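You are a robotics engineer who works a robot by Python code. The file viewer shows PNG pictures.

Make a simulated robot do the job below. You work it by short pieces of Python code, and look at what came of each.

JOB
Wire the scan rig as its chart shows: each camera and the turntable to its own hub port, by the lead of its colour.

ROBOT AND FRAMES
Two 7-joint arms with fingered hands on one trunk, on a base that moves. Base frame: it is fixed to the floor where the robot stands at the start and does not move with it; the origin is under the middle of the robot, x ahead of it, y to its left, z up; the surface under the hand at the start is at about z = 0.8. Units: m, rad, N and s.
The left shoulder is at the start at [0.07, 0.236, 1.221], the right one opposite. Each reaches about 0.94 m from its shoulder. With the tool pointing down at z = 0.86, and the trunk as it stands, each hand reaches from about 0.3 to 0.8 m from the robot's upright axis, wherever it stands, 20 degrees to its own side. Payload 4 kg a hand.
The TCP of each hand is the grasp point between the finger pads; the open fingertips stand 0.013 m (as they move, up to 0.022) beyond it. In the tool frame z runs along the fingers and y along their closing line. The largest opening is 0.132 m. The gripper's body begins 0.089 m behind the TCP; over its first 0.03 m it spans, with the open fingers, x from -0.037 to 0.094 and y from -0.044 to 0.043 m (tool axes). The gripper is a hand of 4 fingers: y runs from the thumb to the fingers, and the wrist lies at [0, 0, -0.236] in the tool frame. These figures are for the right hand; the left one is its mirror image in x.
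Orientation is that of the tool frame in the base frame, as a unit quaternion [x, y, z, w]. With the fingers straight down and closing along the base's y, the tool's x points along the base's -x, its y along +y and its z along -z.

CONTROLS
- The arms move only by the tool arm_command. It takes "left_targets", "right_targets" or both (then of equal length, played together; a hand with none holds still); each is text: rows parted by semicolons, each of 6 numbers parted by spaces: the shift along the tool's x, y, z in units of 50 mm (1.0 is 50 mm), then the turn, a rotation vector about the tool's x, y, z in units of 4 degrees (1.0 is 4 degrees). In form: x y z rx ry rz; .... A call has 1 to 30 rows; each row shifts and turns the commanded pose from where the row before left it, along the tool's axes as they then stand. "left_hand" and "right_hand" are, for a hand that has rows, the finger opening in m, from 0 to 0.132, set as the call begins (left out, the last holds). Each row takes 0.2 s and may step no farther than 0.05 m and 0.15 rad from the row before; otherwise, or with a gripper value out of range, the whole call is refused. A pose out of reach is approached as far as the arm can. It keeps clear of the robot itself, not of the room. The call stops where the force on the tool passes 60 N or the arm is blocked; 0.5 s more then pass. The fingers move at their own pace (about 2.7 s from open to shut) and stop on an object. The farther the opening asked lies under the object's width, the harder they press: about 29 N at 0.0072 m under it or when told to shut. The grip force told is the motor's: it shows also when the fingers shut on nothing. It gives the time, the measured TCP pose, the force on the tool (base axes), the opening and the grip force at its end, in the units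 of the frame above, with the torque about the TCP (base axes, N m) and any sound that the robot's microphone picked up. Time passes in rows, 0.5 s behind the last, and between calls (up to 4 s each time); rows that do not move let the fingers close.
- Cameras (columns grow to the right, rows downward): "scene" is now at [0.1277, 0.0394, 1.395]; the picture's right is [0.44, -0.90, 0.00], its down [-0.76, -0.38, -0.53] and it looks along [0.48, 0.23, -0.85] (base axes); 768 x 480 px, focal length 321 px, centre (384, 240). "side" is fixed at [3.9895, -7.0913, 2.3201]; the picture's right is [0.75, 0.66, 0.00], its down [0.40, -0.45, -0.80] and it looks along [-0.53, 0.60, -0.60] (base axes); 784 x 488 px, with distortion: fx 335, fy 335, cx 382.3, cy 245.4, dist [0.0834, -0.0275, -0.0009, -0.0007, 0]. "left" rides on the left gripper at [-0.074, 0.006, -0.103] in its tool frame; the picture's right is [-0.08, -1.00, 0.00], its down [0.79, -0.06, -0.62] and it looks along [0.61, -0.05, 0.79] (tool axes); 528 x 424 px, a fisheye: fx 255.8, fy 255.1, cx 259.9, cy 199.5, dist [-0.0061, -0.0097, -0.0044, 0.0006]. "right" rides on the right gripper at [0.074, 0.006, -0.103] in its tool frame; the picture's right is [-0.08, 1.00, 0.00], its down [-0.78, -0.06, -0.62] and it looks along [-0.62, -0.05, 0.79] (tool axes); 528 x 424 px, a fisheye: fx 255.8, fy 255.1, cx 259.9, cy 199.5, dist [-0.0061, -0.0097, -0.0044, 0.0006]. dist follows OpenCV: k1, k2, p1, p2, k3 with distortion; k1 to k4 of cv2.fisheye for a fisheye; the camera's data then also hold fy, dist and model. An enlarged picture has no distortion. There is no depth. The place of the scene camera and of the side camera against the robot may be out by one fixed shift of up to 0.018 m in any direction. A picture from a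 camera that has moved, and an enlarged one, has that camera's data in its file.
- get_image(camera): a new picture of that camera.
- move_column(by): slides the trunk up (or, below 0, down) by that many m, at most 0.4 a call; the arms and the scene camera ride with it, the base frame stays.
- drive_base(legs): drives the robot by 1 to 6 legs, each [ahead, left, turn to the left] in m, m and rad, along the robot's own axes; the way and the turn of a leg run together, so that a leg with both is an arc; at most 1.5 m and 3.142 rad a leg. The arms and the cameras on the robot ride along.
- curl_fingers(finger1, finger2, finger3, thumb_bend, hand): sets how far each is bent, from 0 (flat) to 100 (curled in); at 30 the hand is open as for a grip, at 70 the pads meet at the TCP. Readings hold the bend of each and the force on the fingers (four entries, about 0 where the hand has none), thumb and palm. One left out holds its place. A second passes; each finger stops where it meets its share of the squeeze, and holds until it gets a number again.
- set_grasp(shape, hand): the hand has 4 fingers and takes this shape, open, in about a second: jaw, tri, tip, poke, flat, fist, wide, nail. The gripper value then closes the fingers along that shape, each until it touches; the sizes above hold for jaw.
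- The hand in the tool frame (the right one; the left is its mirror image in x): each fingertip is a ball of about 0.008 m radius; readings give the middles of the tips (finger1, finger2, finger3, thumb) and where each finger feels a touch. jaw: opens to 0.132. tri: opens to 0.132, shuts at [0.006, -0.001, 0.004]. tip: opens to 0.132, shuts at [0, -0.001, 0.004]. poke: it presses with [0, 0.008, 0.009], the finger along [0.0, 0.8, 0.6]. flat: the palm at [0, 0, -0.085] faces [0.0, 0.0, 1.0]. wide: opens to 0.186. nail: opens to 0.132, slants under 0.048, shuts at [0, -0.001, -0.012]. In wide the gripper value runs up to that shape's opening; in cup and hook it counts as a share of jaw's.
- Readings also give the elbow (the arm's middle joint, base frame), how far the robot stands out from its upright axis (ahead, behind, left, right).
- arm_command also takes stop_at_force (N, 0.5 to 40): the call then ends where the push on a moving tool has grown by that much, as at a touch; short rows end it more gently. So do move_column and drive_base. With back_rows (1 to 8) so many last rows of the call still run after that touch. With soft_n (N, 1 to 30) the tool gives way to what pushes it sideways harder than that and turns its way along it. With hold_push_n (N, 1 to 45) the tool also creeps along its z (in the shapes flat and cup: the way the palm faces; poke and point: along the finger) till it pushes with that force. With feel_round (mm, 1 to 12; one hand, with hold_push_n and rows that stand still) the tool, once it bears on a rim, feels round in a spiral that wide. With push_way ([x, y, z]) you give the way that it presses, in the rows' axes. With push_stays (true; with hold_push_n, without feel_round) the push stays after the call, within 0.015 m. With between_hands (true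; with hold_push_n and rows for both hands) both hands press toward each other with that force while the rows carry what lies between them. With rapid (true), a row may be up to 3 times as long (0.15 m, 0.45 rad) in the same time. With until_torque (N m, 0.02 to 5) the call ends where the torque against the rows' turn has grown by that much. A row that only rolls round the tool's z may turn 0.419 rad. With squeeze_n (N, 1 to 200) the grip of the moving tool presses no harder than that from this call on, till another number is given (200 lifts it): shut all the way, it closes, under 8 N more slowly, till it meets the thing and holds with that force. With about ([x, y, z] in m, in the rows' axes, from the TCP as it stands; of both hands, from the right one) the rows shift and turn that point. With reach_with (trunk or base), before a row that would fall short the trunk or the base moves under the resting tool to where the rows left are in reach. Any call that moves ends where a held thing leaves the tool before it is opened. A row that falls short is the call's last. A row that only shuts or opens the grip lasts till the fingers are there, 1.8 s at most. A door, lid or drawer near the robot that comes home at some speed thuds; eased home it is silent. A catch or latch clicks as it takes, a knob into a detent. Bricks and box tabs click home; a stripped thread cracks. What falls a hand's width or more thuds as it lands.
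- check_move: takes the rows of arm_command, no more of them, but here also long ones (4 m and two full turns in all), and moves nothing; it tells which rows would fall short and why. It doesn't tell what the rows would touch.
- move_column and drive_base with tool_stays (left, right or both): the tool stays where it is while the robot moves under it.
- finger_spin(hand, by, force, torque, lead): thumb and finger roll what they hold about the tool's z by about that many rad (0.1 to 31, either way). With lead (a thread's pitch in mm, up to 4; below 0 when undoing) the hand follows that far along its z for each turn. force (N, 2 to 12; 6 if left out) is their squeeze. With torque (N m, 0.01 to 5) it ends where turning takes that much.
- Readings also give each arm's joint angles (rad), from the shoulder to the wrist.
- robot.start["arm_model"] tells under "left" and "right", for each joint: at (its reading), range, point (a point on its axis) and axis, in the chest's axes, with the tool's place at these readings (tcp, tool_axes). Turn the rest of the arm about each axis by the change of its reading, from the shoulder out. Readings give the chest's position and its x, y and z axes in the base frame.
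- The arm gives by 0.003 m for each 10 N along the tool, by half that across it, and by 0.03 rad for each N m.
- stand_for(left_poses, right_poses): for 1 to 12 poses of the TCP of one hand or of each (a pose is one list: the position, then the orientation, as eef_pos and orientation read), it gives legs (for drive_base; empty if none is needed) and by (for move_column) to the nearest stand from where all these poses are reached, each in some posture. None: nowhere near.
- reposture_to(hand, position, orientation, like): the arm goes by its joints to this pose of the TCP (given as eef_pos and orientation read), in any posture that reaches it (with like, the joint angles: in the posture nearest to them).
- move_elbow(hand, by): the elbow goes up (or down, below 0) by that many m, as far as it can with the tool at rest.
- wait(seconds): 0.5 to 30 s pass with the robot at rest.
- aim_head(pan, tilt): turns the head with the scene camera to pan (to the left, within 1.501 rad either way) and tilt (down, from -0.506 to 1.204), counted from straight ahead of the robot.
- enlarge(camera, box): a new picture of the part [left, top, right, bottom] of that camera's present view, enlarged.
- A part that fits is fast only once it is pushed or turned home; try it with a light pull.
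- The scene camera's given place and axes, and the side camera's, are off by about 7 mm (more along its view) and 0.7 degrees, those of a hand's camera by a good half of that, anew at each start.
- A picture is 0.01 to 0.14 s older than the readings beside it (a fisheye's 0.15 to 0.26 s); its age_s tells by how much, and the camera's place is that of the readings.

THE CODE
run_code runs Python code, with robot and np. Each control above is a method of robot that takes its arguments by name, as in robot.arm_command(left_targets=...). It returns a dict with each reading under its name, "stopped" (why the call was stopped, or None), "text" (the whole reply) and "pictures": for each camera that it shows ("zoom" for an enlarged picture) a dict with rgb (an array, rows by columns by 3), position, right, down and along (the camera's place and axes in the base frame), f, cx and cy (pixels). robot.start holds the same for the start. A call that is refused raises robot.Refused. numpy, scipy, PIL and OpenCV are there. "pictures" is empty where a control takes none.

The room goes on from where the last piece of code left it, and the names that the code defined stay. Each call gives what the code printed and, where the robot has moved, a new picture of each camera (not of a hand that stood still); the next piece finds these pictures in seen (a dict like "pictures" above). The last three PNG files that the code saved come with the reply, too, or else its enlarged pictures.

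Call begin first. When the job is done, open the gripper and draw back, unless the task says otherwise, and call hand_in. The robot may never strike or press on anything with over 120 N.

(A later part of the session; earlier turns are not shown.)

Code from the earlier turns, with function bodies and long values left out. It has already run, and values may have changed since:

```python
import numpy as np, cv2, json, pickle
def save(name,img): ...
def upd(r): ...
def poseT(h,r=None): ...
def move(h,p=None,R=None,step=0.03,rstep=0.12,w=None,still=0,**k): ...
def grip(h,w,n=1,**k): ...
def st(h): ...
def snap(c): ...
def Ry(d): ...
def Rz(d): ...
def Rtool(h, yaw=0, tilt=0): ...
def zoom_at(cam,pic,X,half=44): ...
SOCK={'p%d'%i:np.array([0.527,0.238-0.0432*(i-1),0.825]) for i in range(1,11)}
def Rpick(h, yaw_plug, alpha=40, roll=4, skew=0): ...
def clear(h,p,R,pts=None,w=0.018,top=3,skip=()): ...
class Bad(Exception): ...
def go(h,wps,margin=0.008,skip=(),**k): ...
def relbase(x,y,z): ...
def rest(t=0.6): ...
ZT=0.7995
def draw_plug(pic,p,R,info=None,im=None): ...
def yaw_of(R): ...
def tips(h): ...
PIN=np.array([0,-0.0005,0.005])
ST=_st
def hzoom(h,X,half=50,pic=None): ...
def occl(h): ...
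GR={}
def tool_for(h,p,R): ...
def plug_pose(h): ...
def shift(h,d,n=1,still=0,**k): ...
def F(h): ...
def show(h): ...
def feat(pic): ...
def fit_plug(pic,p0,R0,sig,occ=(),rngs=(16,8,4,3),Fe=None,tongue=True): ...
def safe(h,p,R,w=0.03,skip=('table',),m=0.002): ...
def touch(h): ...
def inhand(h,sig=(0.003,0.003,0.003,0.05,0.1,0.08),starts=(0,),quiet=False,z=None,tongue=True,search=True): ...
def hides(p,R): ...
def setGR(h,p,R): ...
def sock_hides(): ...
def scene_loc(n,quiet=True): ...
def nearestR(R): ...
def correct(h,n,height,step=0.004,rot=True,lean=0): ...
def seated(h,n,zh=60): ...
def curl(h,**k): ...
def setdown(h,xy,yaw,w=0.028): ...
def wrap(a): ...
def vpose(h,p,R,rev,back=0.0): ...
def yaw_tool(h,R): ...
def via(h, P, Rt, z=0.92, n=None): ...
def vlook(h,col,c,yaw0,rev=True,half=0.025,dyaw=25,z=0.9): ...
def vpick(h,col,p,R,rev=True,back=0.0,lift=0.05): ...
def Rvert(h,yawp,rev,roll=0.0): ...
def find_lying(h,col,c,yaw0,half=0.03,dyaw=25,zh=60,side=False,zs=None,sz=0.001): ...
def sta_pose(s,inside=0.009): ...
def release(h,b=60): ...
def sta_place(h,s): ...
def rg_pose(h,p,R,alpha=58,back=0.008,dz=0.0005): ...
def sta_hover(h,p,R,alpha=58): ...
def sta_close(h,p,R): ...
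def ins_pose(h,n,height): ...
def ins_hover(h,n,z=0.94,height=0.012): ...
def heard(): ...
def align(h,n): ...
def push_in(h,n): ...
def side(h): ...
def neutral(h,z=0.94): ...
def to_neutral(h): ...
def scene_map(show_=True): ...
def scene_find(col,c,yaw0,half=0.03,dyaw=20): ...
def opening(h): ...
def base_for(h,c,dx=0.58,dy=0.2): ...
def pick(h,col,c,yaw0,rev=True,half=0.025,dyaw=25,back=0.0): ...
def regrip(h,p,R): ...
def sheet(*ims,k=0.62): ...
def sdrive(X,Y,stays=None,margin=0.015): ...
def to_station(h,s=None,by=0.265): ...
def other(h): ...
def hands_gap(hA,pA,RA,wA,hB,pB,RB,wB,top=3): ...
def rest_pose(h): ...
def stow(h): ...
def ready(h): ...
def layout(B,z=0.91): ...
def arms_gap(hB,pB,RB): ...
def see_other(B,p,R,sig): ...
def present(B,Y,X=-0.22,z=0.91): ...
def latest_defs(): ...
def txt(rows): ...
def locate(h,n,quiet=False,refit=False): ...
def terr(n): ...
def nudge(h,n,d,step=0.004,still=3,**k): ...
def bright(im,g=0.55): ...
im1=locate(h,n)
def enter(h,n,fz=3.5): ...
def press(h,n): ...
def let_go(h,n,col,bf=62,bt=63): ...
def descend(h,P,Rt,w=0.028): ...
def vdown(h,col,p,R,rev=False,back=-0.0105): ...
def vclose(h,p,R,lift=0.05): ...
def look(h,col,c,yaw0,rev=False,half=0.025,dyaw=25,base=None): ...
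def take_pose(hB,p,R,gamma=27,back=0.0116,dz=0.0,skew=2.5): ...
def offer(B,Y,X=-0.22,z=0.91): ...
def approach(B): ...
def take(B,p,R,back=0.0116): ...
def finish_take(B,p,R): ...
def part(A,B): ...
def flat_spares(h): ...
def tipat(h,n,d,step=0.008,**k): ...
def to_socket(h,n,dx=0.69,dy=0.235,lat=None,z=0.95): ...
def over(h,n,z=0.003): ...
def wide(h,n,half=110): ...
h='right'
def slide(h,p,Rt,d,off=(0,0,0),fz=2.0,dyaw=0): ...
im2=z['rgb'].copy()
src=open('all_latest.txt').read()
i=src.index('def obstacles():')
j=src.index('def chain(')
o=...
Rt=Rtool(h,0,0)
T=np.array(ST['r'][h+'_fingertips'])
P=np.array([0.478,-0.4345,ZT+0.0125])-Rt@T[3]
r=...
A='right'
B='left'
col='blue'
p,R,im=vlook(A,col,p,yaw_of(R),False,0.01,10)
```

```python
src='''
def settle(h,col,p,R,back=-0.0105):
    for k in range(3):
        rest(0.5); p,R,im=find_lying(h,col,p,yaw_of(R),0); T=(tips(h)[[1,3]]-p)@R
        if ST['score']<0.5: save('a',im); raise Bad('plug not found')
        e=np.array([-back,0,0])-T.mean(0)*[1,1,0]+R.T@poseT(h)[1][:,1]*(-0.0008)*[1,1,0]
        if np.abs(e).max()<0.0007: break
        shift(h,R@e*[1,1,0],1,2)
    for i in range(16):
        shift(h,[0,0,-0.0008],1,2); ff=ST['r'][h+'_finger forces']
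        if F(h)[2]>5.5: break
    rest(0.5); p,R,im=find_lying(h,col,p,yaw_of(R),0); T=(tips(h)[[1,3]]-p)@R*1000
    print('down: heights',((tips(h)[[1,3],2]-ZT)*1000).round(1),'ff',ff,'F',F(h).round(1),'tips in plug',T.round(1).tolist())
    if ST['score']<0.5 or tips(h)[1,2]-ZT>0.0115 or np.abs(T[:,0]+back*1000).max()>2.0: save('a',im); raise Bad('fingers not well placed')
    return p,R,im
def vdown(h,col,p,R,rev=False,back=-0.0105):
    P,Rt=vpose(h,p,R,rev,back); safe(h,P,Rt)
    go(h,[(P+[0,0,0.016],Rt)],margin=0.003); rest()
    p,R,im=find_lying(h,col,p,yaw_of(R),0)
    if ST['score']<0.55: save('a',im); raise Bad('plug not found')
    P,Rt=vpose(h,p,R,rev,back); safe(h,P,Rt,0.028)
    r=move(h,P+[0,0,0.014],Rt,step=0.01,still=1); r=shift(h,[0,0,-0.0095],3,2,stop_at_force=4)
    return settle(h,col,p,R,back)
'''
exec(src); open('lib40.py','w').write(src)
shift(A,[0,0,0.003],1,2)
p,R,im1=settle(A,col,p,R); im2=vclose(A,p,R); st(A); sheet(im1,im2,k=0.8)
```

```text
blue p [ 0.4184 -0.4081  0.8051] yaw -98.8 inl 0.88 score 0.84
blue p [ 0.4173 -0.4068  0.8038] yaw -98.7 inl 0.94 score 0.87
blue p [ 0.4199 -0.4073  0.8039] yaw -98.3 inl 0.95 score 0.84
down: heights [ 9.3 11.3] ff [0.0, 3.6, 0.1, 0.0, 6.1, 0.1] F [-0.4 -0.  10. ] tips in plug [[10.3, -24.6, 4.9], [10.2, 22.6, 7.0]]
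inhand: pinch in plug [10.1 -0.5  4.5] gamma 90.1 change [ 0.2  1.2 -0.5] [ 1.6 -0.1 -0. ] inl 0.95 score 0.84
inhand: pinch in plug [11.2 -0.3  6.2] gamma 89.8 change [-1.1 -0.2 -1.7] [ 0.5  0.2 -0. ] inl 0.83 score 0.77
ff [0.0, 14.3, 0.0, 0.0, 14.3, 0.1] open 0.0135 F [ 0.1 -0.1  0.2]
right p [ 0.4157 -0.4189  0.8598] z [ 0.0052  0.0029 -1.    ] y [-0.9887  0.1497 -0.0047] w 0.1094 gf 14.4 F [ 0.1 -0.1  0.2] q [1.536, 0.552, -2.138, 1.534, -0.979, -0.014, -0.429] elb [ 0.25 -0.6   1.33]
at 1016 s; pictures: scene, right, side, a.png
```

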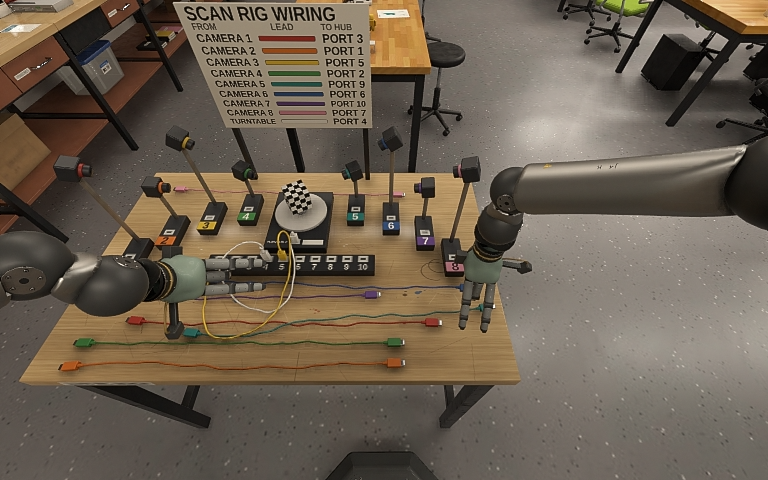

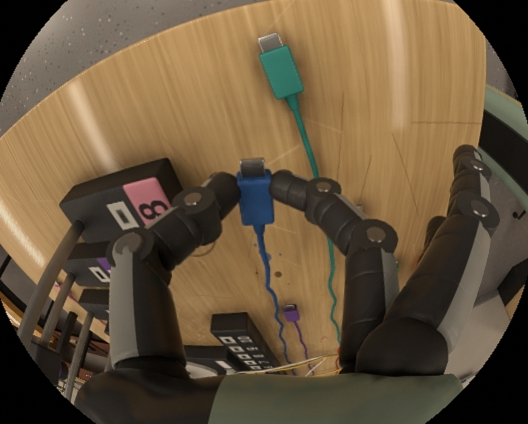

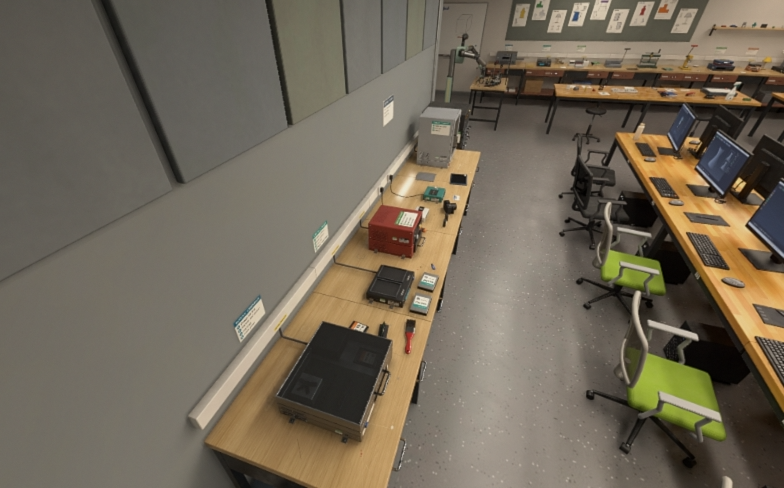

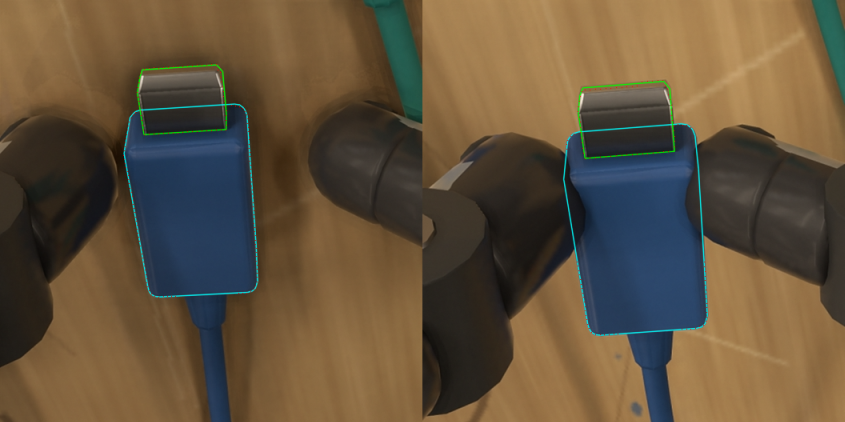

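```python
pa,Ra=poseT(A); go(A,[(np.r_[pa[0]-0.02,pa[1]+0.03,0.91],Ra)])
im0=offer(B,-0.17); p,R,im1=approach(B); im2=take(B,p,R); sheet(im1,im2,k=0.8)
```

```text
inhand: pinch in plug [11.3 -0.2  5.2] gamma 92.9 change [ 0.1 -0.   0.4] [ 0.3 -3.  -0.2] inl 0.82 score 0.76
[(('finger', 'thumb'), 0.0058), (('thumb', 'finger'), 0.0074), (('thumb', 'thumb'), 0.024), (('palm', 'cam'), 0.0243)]
seen: off [ 5.5  2.1 -1.5] [-0.1  0.8  0.1] score 0.95
seen: off [-0.7 -1.5 -0. ] [ 0.3 -0.2  0.1] score 0.94
seen: off [ 0.2 -0.5  1.3] [ 0.2  0.4 -0.1] score 0.91
seen: off [-1.   1.8 -0.5] [ 0.3 -0.1 -0.1] score 0.93
tips in plug [[-11.6, 23.8, -0.3], [-11.3, -25.5, 0.5]]
B [0.0, 4.0, 0.0, 0.1, 4.6, 0.0] A [0.1, 14.2, 0.0, 0.0, 14.5, 0.0] [-0.3 -0.  -0. ]
seen: off [-0.   0.2 -0.2] [ 0.3  0.3 -0. ] score 0.90
B [0.0, 11.8, 0.1, 0.1, 12.3, 0.0] tips in plug [[-11.5, 14.2, -0.1], [-11.3, -16.6, 0.9]]
inhand: pinch in plug [-9.4 -1.  -0.5] gamma 27.0 change [-0.7  0.3  0.6] [-1.  -0.5 -0.7] inl 0.98 score 0.94
ff [0.0, 22.2, 0.0, 0.0, 22.1, 0.0]
at 1054 s; pictures: scene, right, left, side, a.png
```

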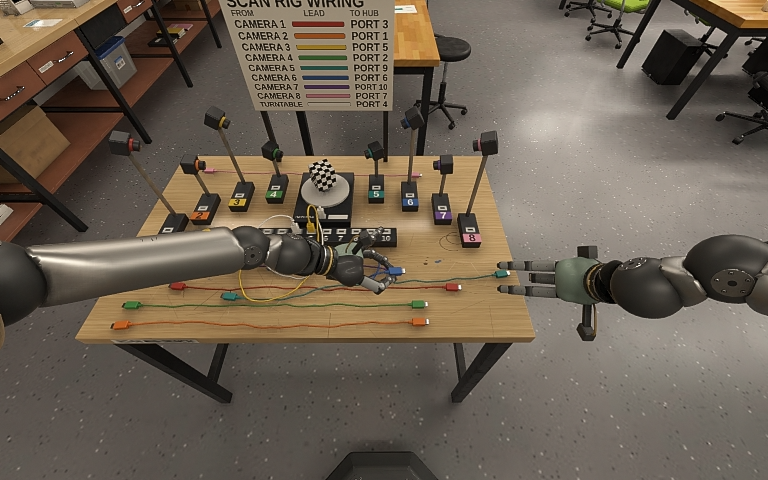

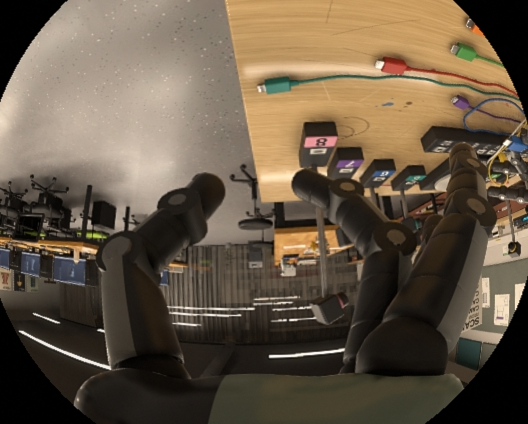

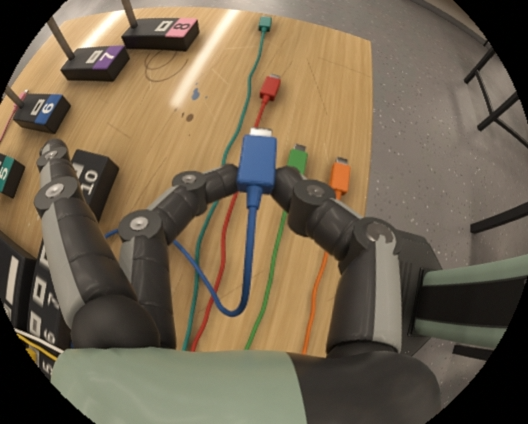

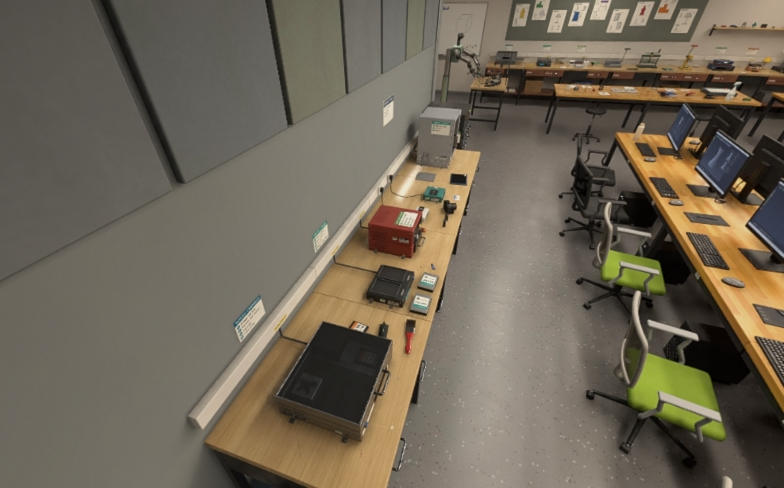

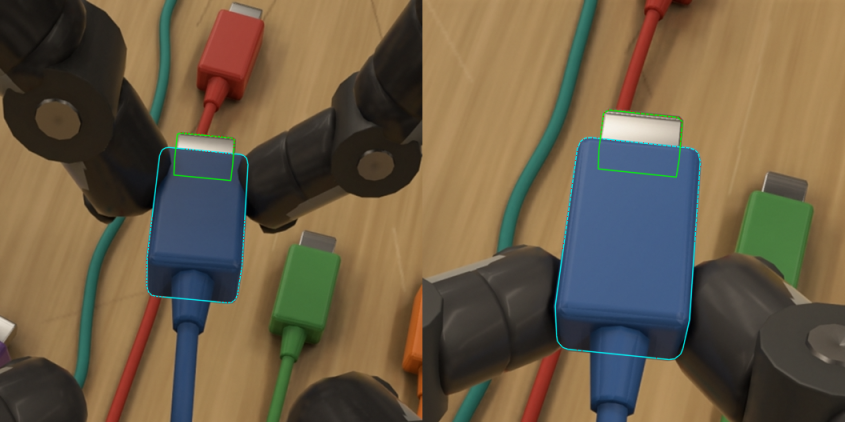

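```python
h=B;n='p6'; im=to_socket(h,n); sheet(im,wide(h,n),k=1)
```

```text
clear at seat [(-0.0008, 'boot_p5', 'thumb'), (0.0014, 'plug_p5', 'thumb'), (0.0143, 'hub', 'thumb')]
tip err [-21.9   2.4   8.7] turn [ 0.   0.1 -0.1] plug inl 0.77 sock inl 0.81 F [ 0.1  0.2 -0.1]
at 1066 s; pictures: scene, right, left, side, a.png
```

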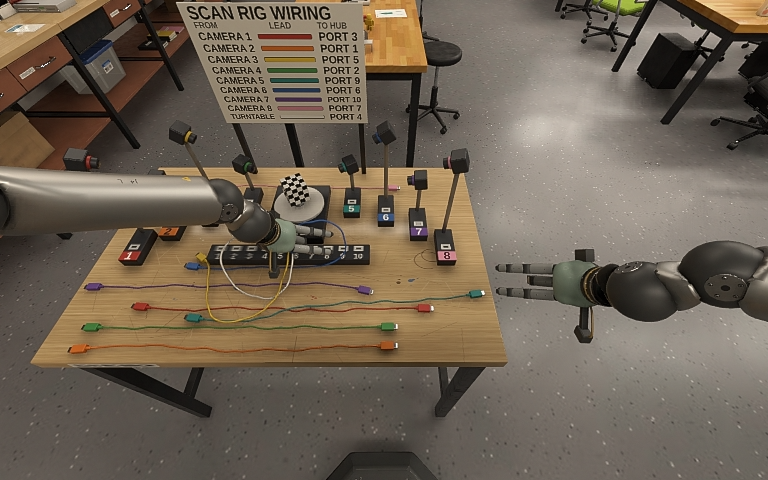

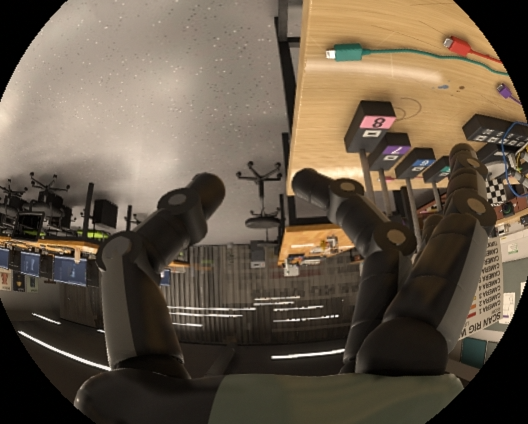

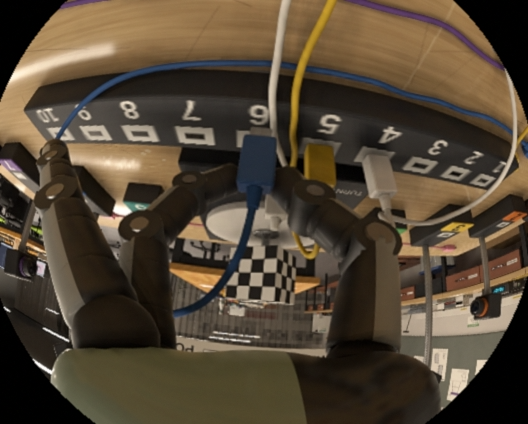

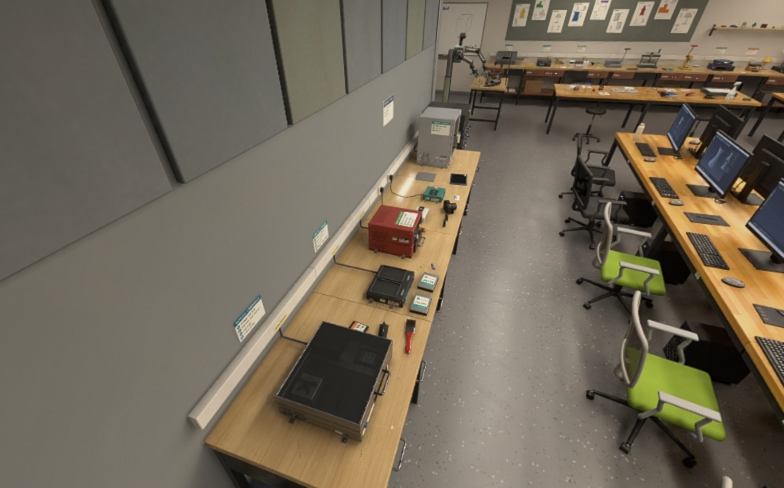

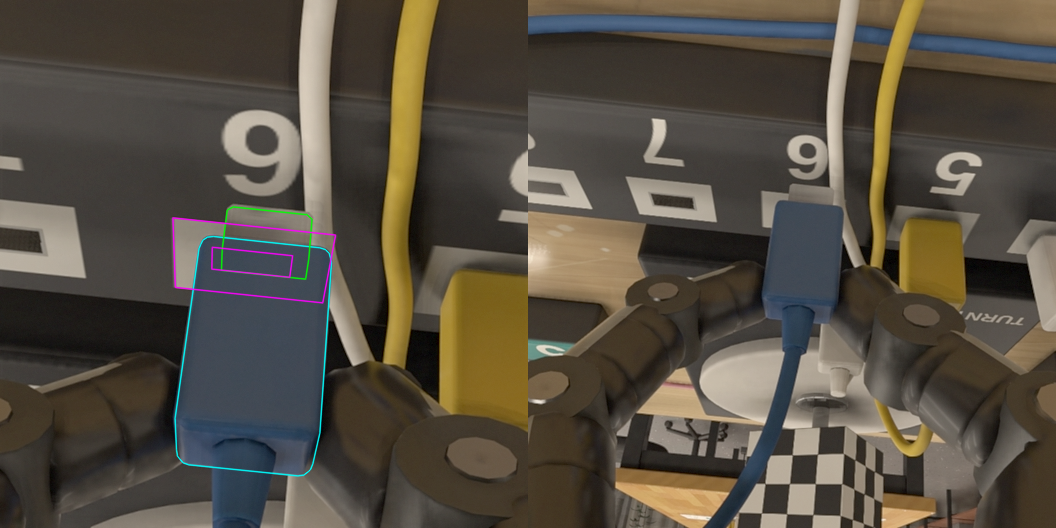

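```python
nudge(h,n,[-0.012,-0.002,0.006]); nudge(h,n,[-0.012,-0.002,0.0015],stop_at_force=3); r=nudge(h,n,[-0.012,0.008,0.0015],stop_at_force=3); print(F(h).round(1),r['stopped'])
rest(0.5); im1=locate(h,n); nudge(h,n,[-0.012,0,0.005]); im2=over(h,n); sheet(im1,im2,k=1)
```

```text
[-0.3 -0.2 -0.2] None
tip err [-11.7   7.6   1.5] turn [ 0.   0.1 -0.1] plug inl 0.76 sock inl 0.83 F [ 0.6 -0.3 -0.2]
tip err [ 1.1 -1.3  6.6] turn [ 0.1 -0.2 -0.2] plug inl 0.56 sock inl 0.88 F [ 0.1 -0.1 -0.2]
tip err [-0.2  0.6  2.9] turn [ 0.1 -0.2 -0.2] plug inl 0.59 sock inl 0.86 F [0.2 0.  0. ]
at 1076 s; pictures: scene, left, side, a.png
```

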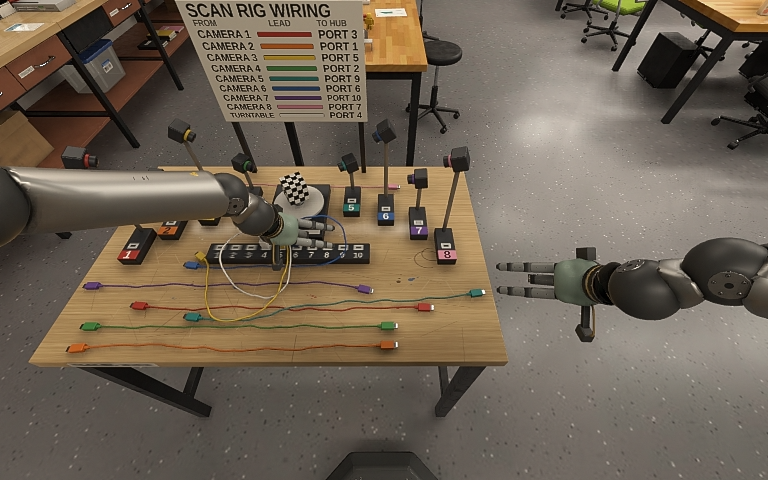

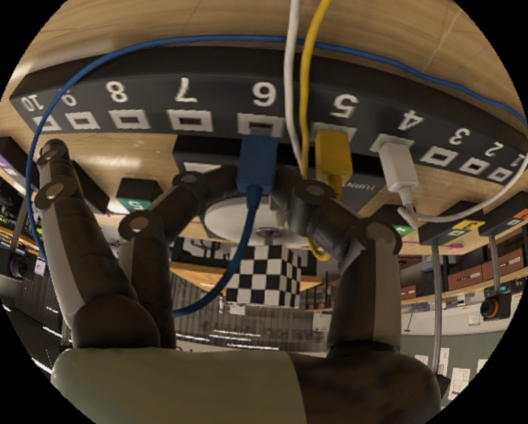

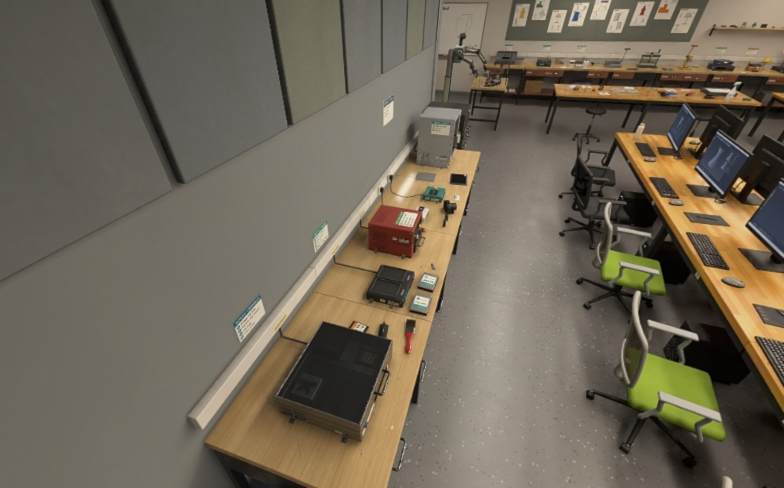

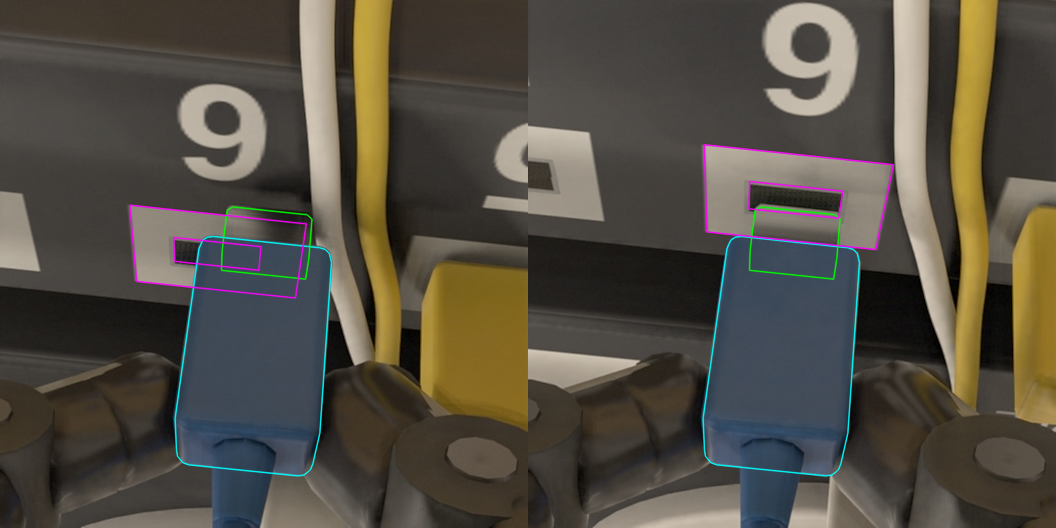

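```python
src='''
def enter(h,n,fz=6.0,x0=-0.0003):
    nudge(h,n,[x0,0,0.001]); log=[]
    for i in range(8):
        shift(h,[0,0,-0.001],1,2); f=F(h); log.append(round(float(f[2]),1))
        if f[2]>fz: break
    rest(0.5); print(log); im=locate(h,n); e=terr(n)
    if not(e[2]<-0.0018 and abs(e[0])<0.0022 and abs(e[1])<0.0016): save('a',im); raise Bad('not surely in the slot')
    return im
def plug_in(h,n,col,**k):
    im0=enter(h,n); im1=press(h,n); im2=let_go(h,n,col,**k); sheet(im0,im1,bright(im2,0.7),k=0.7)
'''
exec(src); open('lib41.py','w').write(src)
plug_in(h,n,'blue')
```

```text
[0.2, 0.4, 1.7, 3.4, 5.3, 7.3]
tip err [ 0.8 -0.3 -1.8] turn [-0.  -0.5 -0.2] plug inl 0.62 sock inl 0.89 F [0.5 0.8 7. ]
[8.6, 10.0, 12.4, 12.4, 14.4, 15.9, 14.1, 10.4, 8.5, 8.7, 7.6, 9.7, 10.0, 11.5, 11.8, 13.7, 15.2, 17.0, 18.0] F [ 1.6 -0.9 18. ]
tip err [  4.4  -1.8 -15.8] turn [-0.7 -0.2 -0.5] plug inl 0.60 sock inl 0.77 F [ 2.4 -0.7 17.3]
Traceback (most recent call last):
  File "code127", line 14, in <module>
    plug_in(h,n,'blue')
    ~~~~~~~^^^^^^^^^^^^
Bad: not home
at 1096 s; pictures: scene, left, side, a.png
```

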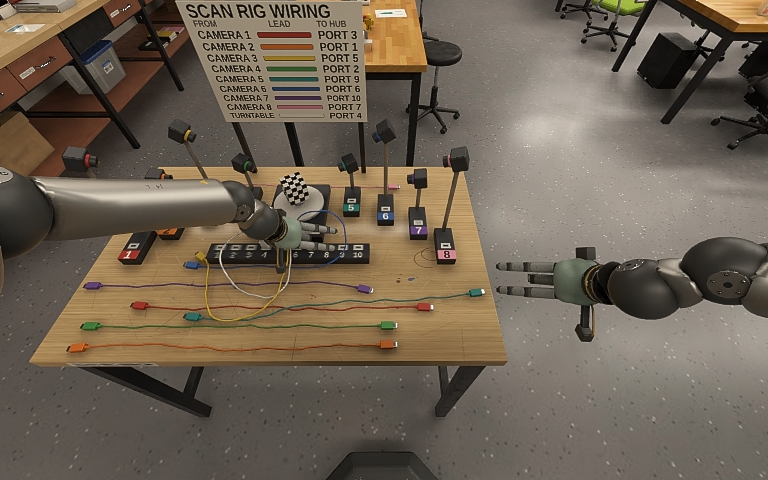

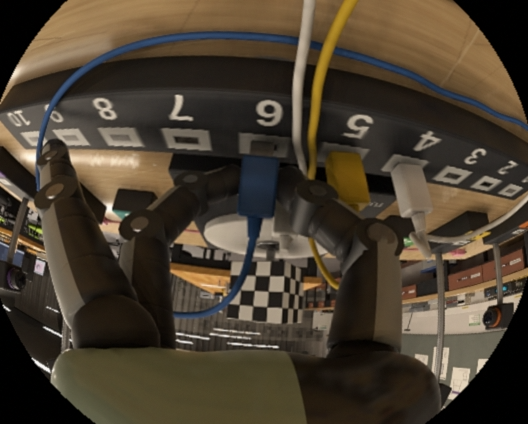

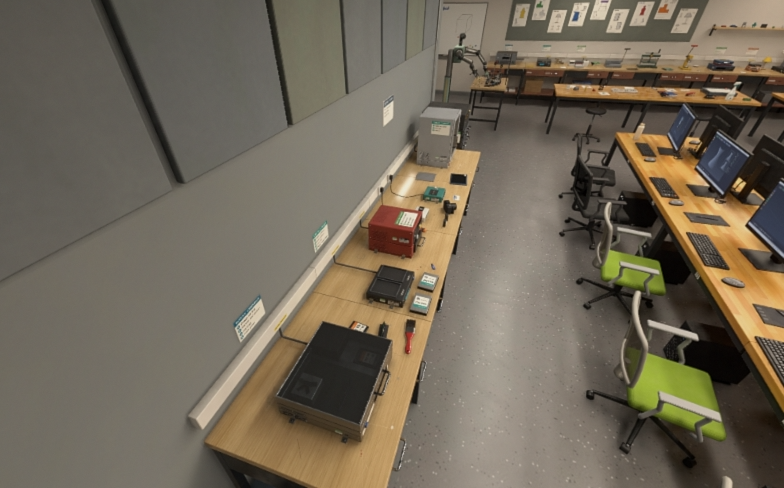

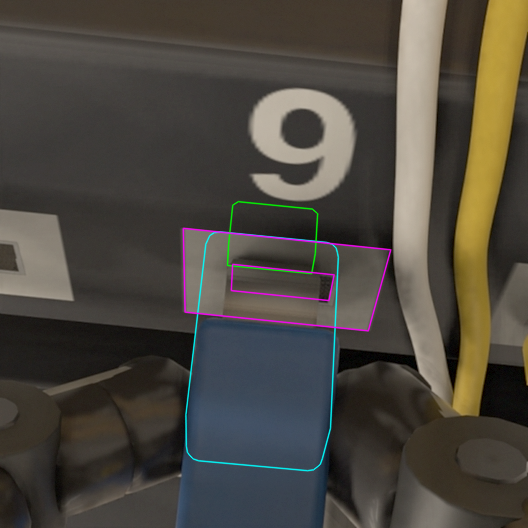

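```python
z0=hzoom(h,SOCK[n]+[0,0,0.018],62)
for i in range(8):
    f=F(h)
    if f[2]<1.5: break
    shift(h,[0,0,np.clip(f[2]*0.0003,0.0007,0.003)],2,2); print(F(h).round(1),end=' ')
rest(0.5); show(h); print(touch(h))
z1=hzoom(h,SOCK[n]+[0,0,0.018],62); z2=hzoom(h,SOCK[n]+[0,0,0.003],25)
sheet(bright(z0['rgb']),bright(z1['rgb']),bright(z2['rgb']),k=1)
```

```text
[ 2.6 -1.9 11.6] [ 2.7 -2.1  6.4] [ 1.4 -2.8  3.3] [ 0.1 -2.6  2. ] [ 0.5 -2.9  1.8] [ 0.  -2.   0.7] left fingers w 0.1082 bend [0.0, 68.0, 0.0, 65.0] ff [0.0, 21.1, 0.0, 0.0, 23.7, 0.0] tips [[-0.0233, 0.1039, -0.0123], [0.0002, 0.0128, 0.003], [0.0227, 0.1053, -0.0146], [0.0004, -0.0158, 0.0026]]
['left_touch: [-, [0.0003, 0.0073, 0.0024], -, [0.0002, -0.0106, 0.0024]]']
at 1102 s; pictures: scene, left, side, a.png
```

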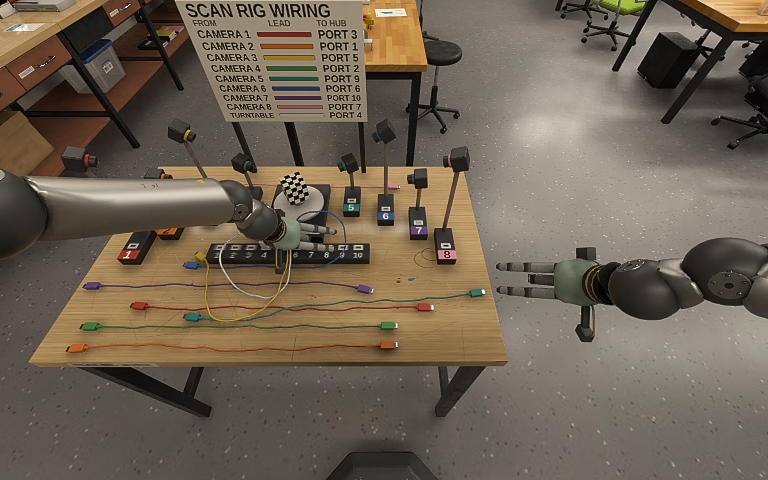

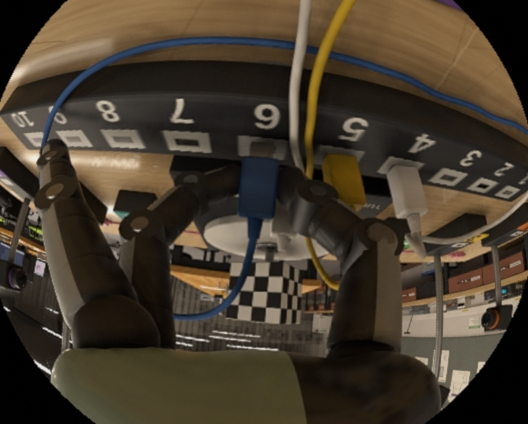

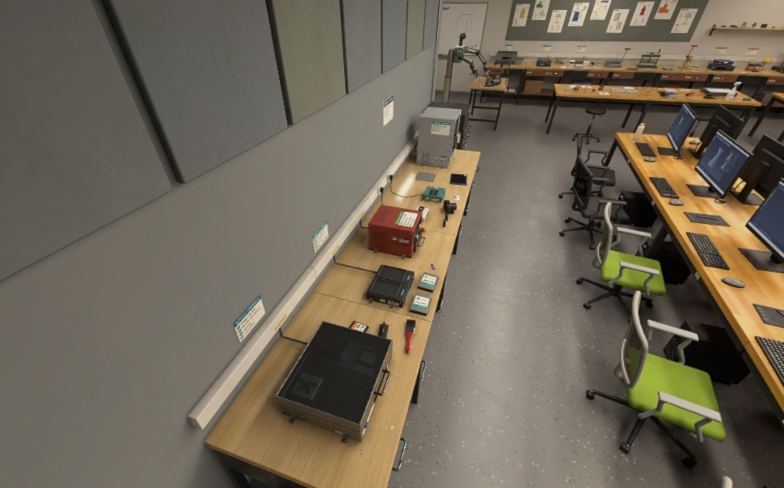

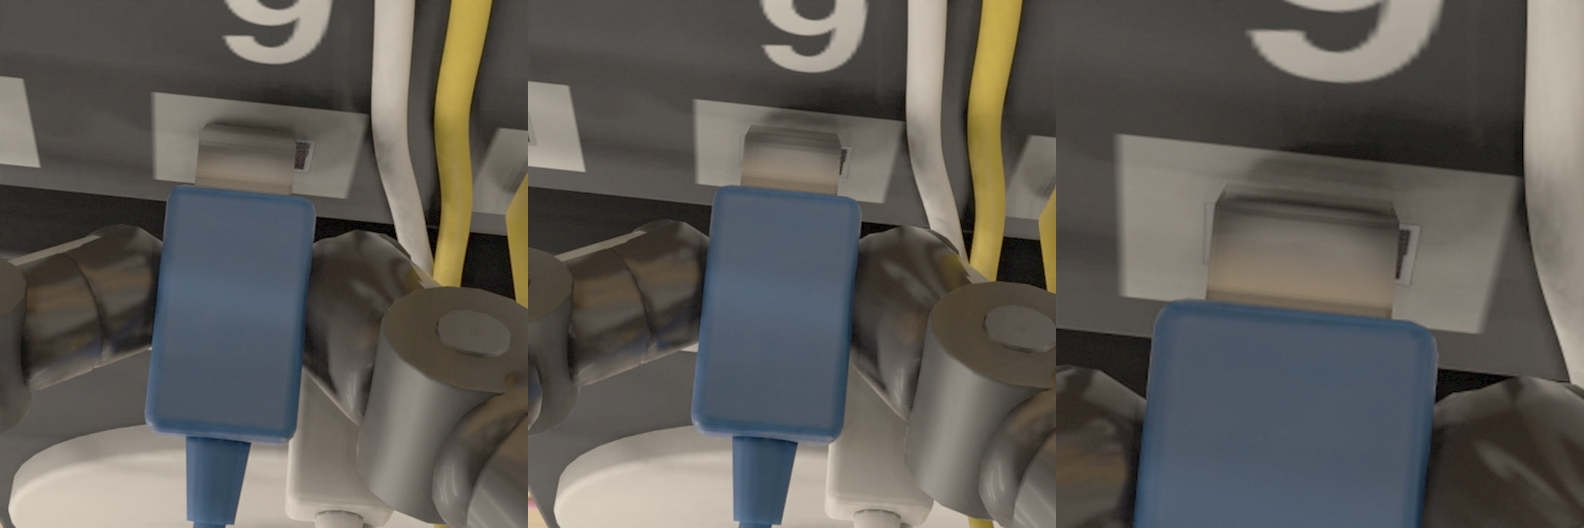

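```python
Gold=GR[h]
shift(h,[-0.004,0,0.012],4,1); shift(h,[-0.04,-0.02,0.06],5,2); print(F(h).round(1))
go(h,[(relbase(0.52,-0.02,0.94),Rtool(h,-20,35))]); rest()
GR[h]=Gold; s0=-1 if h=='left' else 1
im=inhand(h,sig=(0.004,0.003,0.003,0.05,0.2,0.08),starts=(-40,-30,-20,20,30,40)); show(h); save('a',im)
```

```text
[-0.4  0.2  0.4]
inhand: pinch in plug [-3.2  1.  -2.1] gamma 15.1 change [-5.5 -1.8 -1.2] [-0.6 42.   2.2] inl 0.88 score 0.73
left fingers w 0.1091 bend [0.0, 68.0, 0.0, 65.0] ff [0.0, 20.7, 0.1, 0.0, 20.6, 0.0] tips [[-0.0233, 0.1039, -0.0123], [0.0, 0.0128, 0.0033], [0.0227, 0.1053, -0.0146], [0.0001, -0.0173, 0.0035]]
at 1108 s; pictures: scene, left, side, a.png
```

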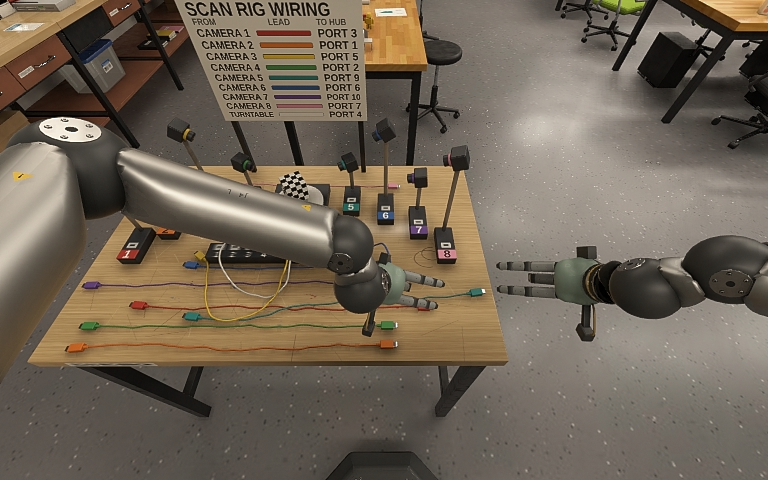

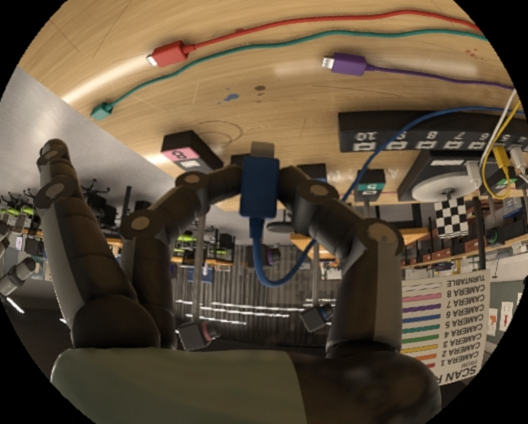

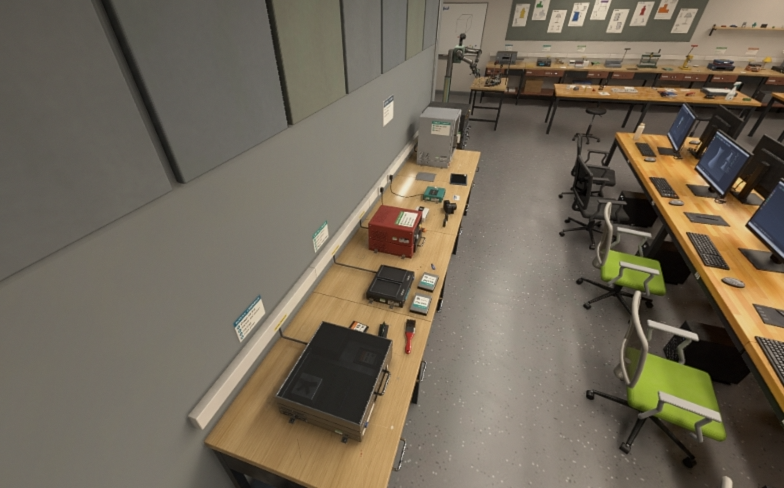

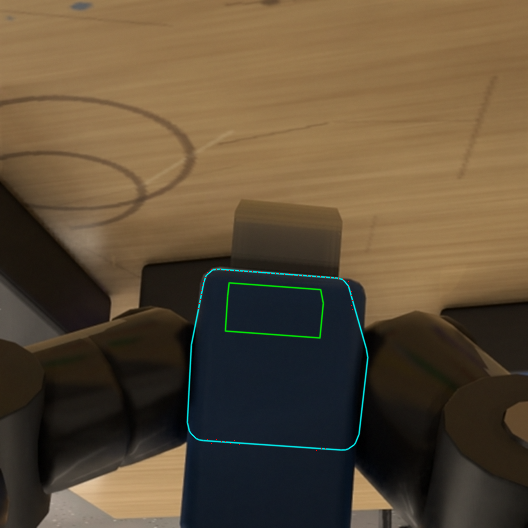

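```python
src='''
def gr_from(h,gamma,px,pz=0.0,skew=2.5):
    Rt=Rpick(h,0,90-gamma,0.5,skew); P=np.array([px,0,pz])-Rt@PIN
    return (-P@Rt,Rt.T)
def regrasp_fit(h,gs=(10,25,40,55,70,85),xs=(-0.009,-0.003,0.003)):
    pt,Rt=poseT(h); z=hzoom(h,pt+Rt@PIN,70); Fe=feat(z); oc=occl(h); out=[]
    for g in gs:
        for x in xs:
            G=gr_from(h,g,x); p,R=pt+Rt@G[0],Rt@G[1]
            p,R,info=fit_plug(z,p,R,(0.003,0.002,0.002,0.05,0.15,0.06),oc,Fe=Fe,rngs=(14,8,4,3)); out.append((info['score'],g,x,p,R,info))
    out.sort(key=lambda o:-o[0])
    for o in out[:4]:
        G=((o[3]-pt)@Rt,Rt.T@o[4]); a=G[1][:,0]; print('%.2f'%o[0],o[1],o[2],((PIN-G[0])@G[1]*1000).round(1),'gamma %.1f'%np.degrees(np.arctan2(abs(a[0]),a[2])))
    s,g,x,p,R,info=out[0]; setGR(h,p,R); return draw_plug(z,p,R,info,im=bright(z['rgb'],0.7))
'''
exec(src); open('lib42.py','w').write(src)
go(h,[(relbase(0.50,0.0,0.93),Rtool(h,-30,-10))]); rest()
im=regrasp_fit(h,gs=(45,55,65,75,85),xs=(-0.006,-0.002,0.002,0.006)); save('a',im)
```

```text
0.92 45 0.002 [4.  1.3 0.1] gamma 47.5
0.91 65 0.002 [3.9 1.3 0.3] gamma 48.9
0.91 55 0.002 [4.  1.3 0.2] gamma 48.7
0.91 55 0.006 [4.  1.3 0.1] gamma 47.6
at 1111 s; pictures: scene, left, side, a.png
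```

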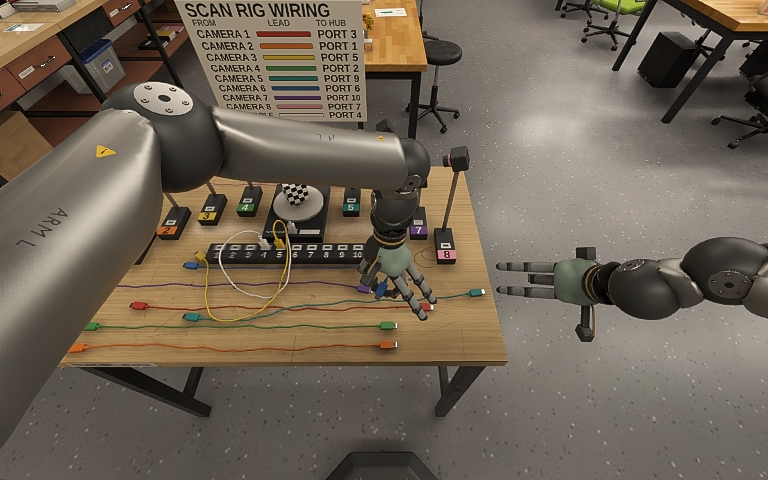

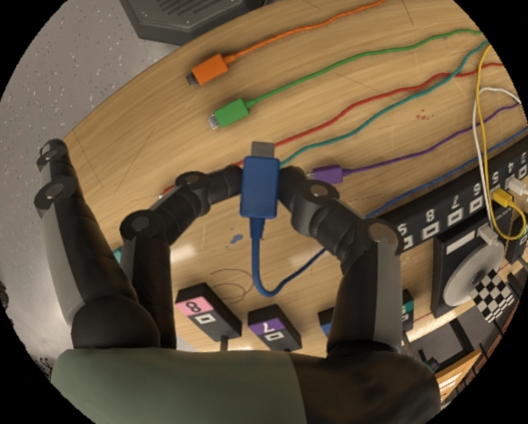

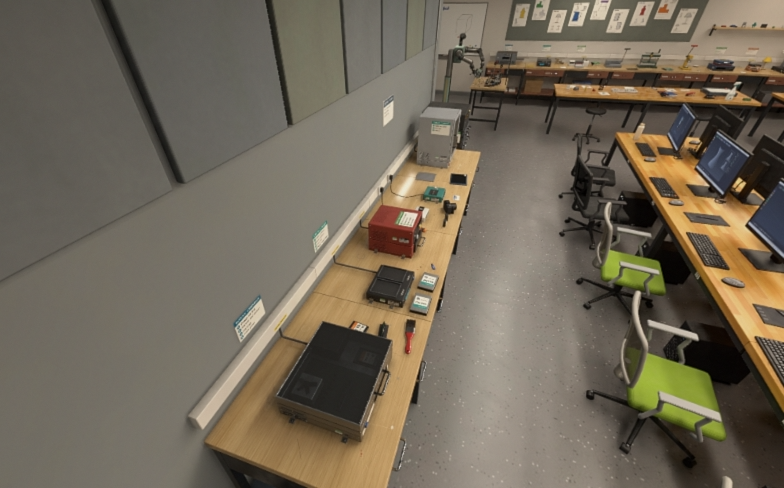

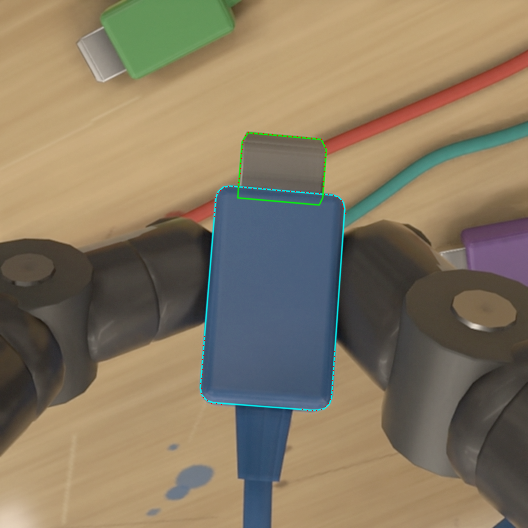

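```python
src='''
def laydown(h,xy,heading,pitch=26):
    P,Rt=tool_for(h,[xy[0],xy[1],ZT+0.03],Rz(heading)@Ry(pitch))
    go(h,via(h,P,Rt,0.92),margin=0.004)
    lo=min((np.vstack(hides(*plug_pose(h)))[:,2]).min(),tips(h)[1,2]-0.0098,tips(h)[3,2]-0.0115)-ZT
    shift(h,[0,0,-(lo-0.003)],4,2,stop_at_force=3)
    for i in range(10):
        if F(h)[2]>1.0: break
        shift(h,[0,0,-0.0008],1,2)
    print('down',plug_pose(h)[0],F(h).round(1),(tips(h)[:,2]-ZT).round(4))
    release(h,60); shift(h,[0,0,0.04],4,2); rest()
'''
exec(src); open('lib43.py','w').write(src)
sdrive(-0.16,-0.36)
laydown(h,(0.445,-0.27),-90)
p,R,im=find_lying(h,'blue',(0.445,-0.27),-90,0.03,40); save('a',im)
```

```text
down [ 0.4467 -0.2696  0.8127] [0.1 0.  2.3] [0.0364 0.0133 0.0254 0.0127]
blue p [ 0.445  -0.2778  0.8062] yaw -134.8 inl 0.51 score 0.25
at 1128 s; pictures: scene, right, left, side, a.png
```

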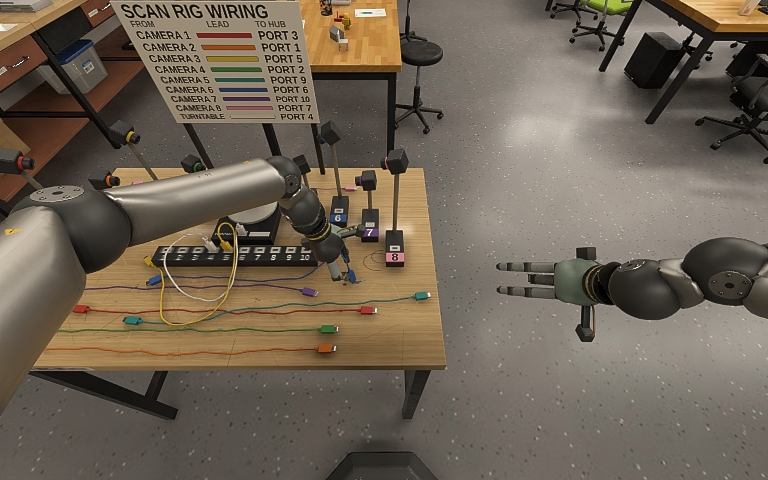

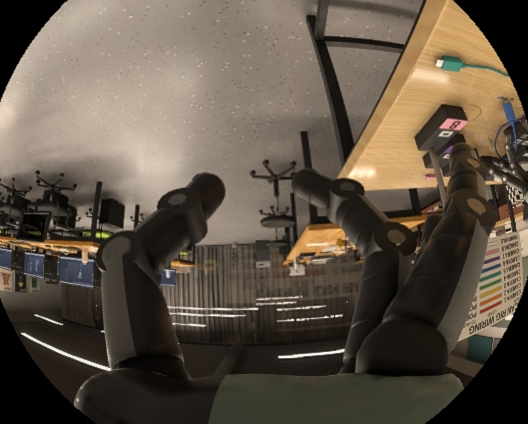

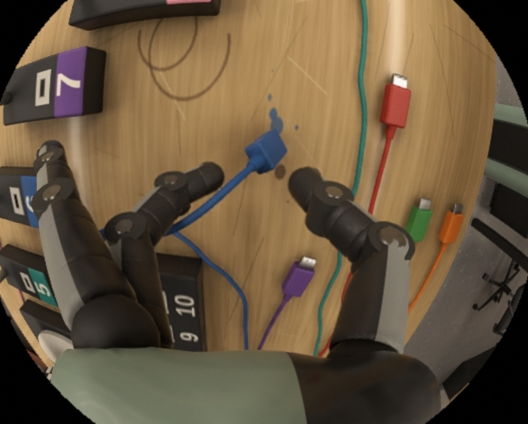

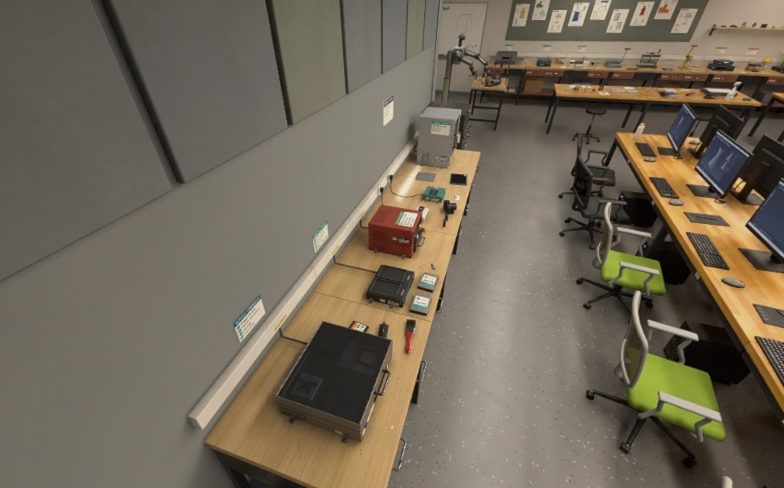

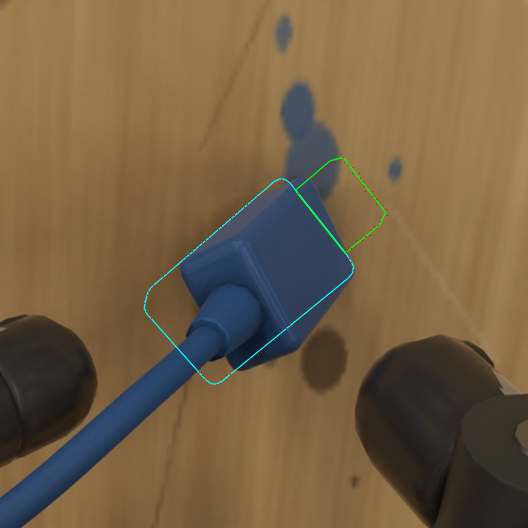

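```python
sc=snap('scene'); z=zoom_at('scene',sc,[0.48,-0.25,0.85],(48,30)); save('a',z['rgb'])
z=hzoom(h,poseT(h)[0]+[0.05,0.02,0.0],100); save('b',bright(z['rgb'],0.7)); st(h); show(h); print(tips(h))
```

```text
left p [ 0.4475 -0.2709  0.8554] z [ 0.0194 -0.2876 -0.9576] y [0.9998 0.0159 0.0155] w 0.1189 gf 0.1 F [0.2 0.  0.2] q [1.262, 0.398, -1.705, 1.145, -1.009, 0.047, 2.311] elb [ 0.23 -0.02  1.26]
left fingers w 0.1189 bend [0.0, 60.0, 0.0, 61.0] ff [0.1, 0.0, 0.1, 0.0, 0.0, 0.1] tips [[-0.023, 0.105, -0.0135], [0.0003, 0.0241, 0.0057], [0.0227, 0.1053, -0.0146], [-0.0002, -0.0257, 0.0046]]
[[ 0.5524 -0.2873  0.8766]
 [ 0.4717 -0.2718  0.8502]
 [ 0.5522 -0.2433  0.8645]
 [ 0.4219 -0.2728  0.8507]]
at 1128 s; pictures: a.png, b.png
```

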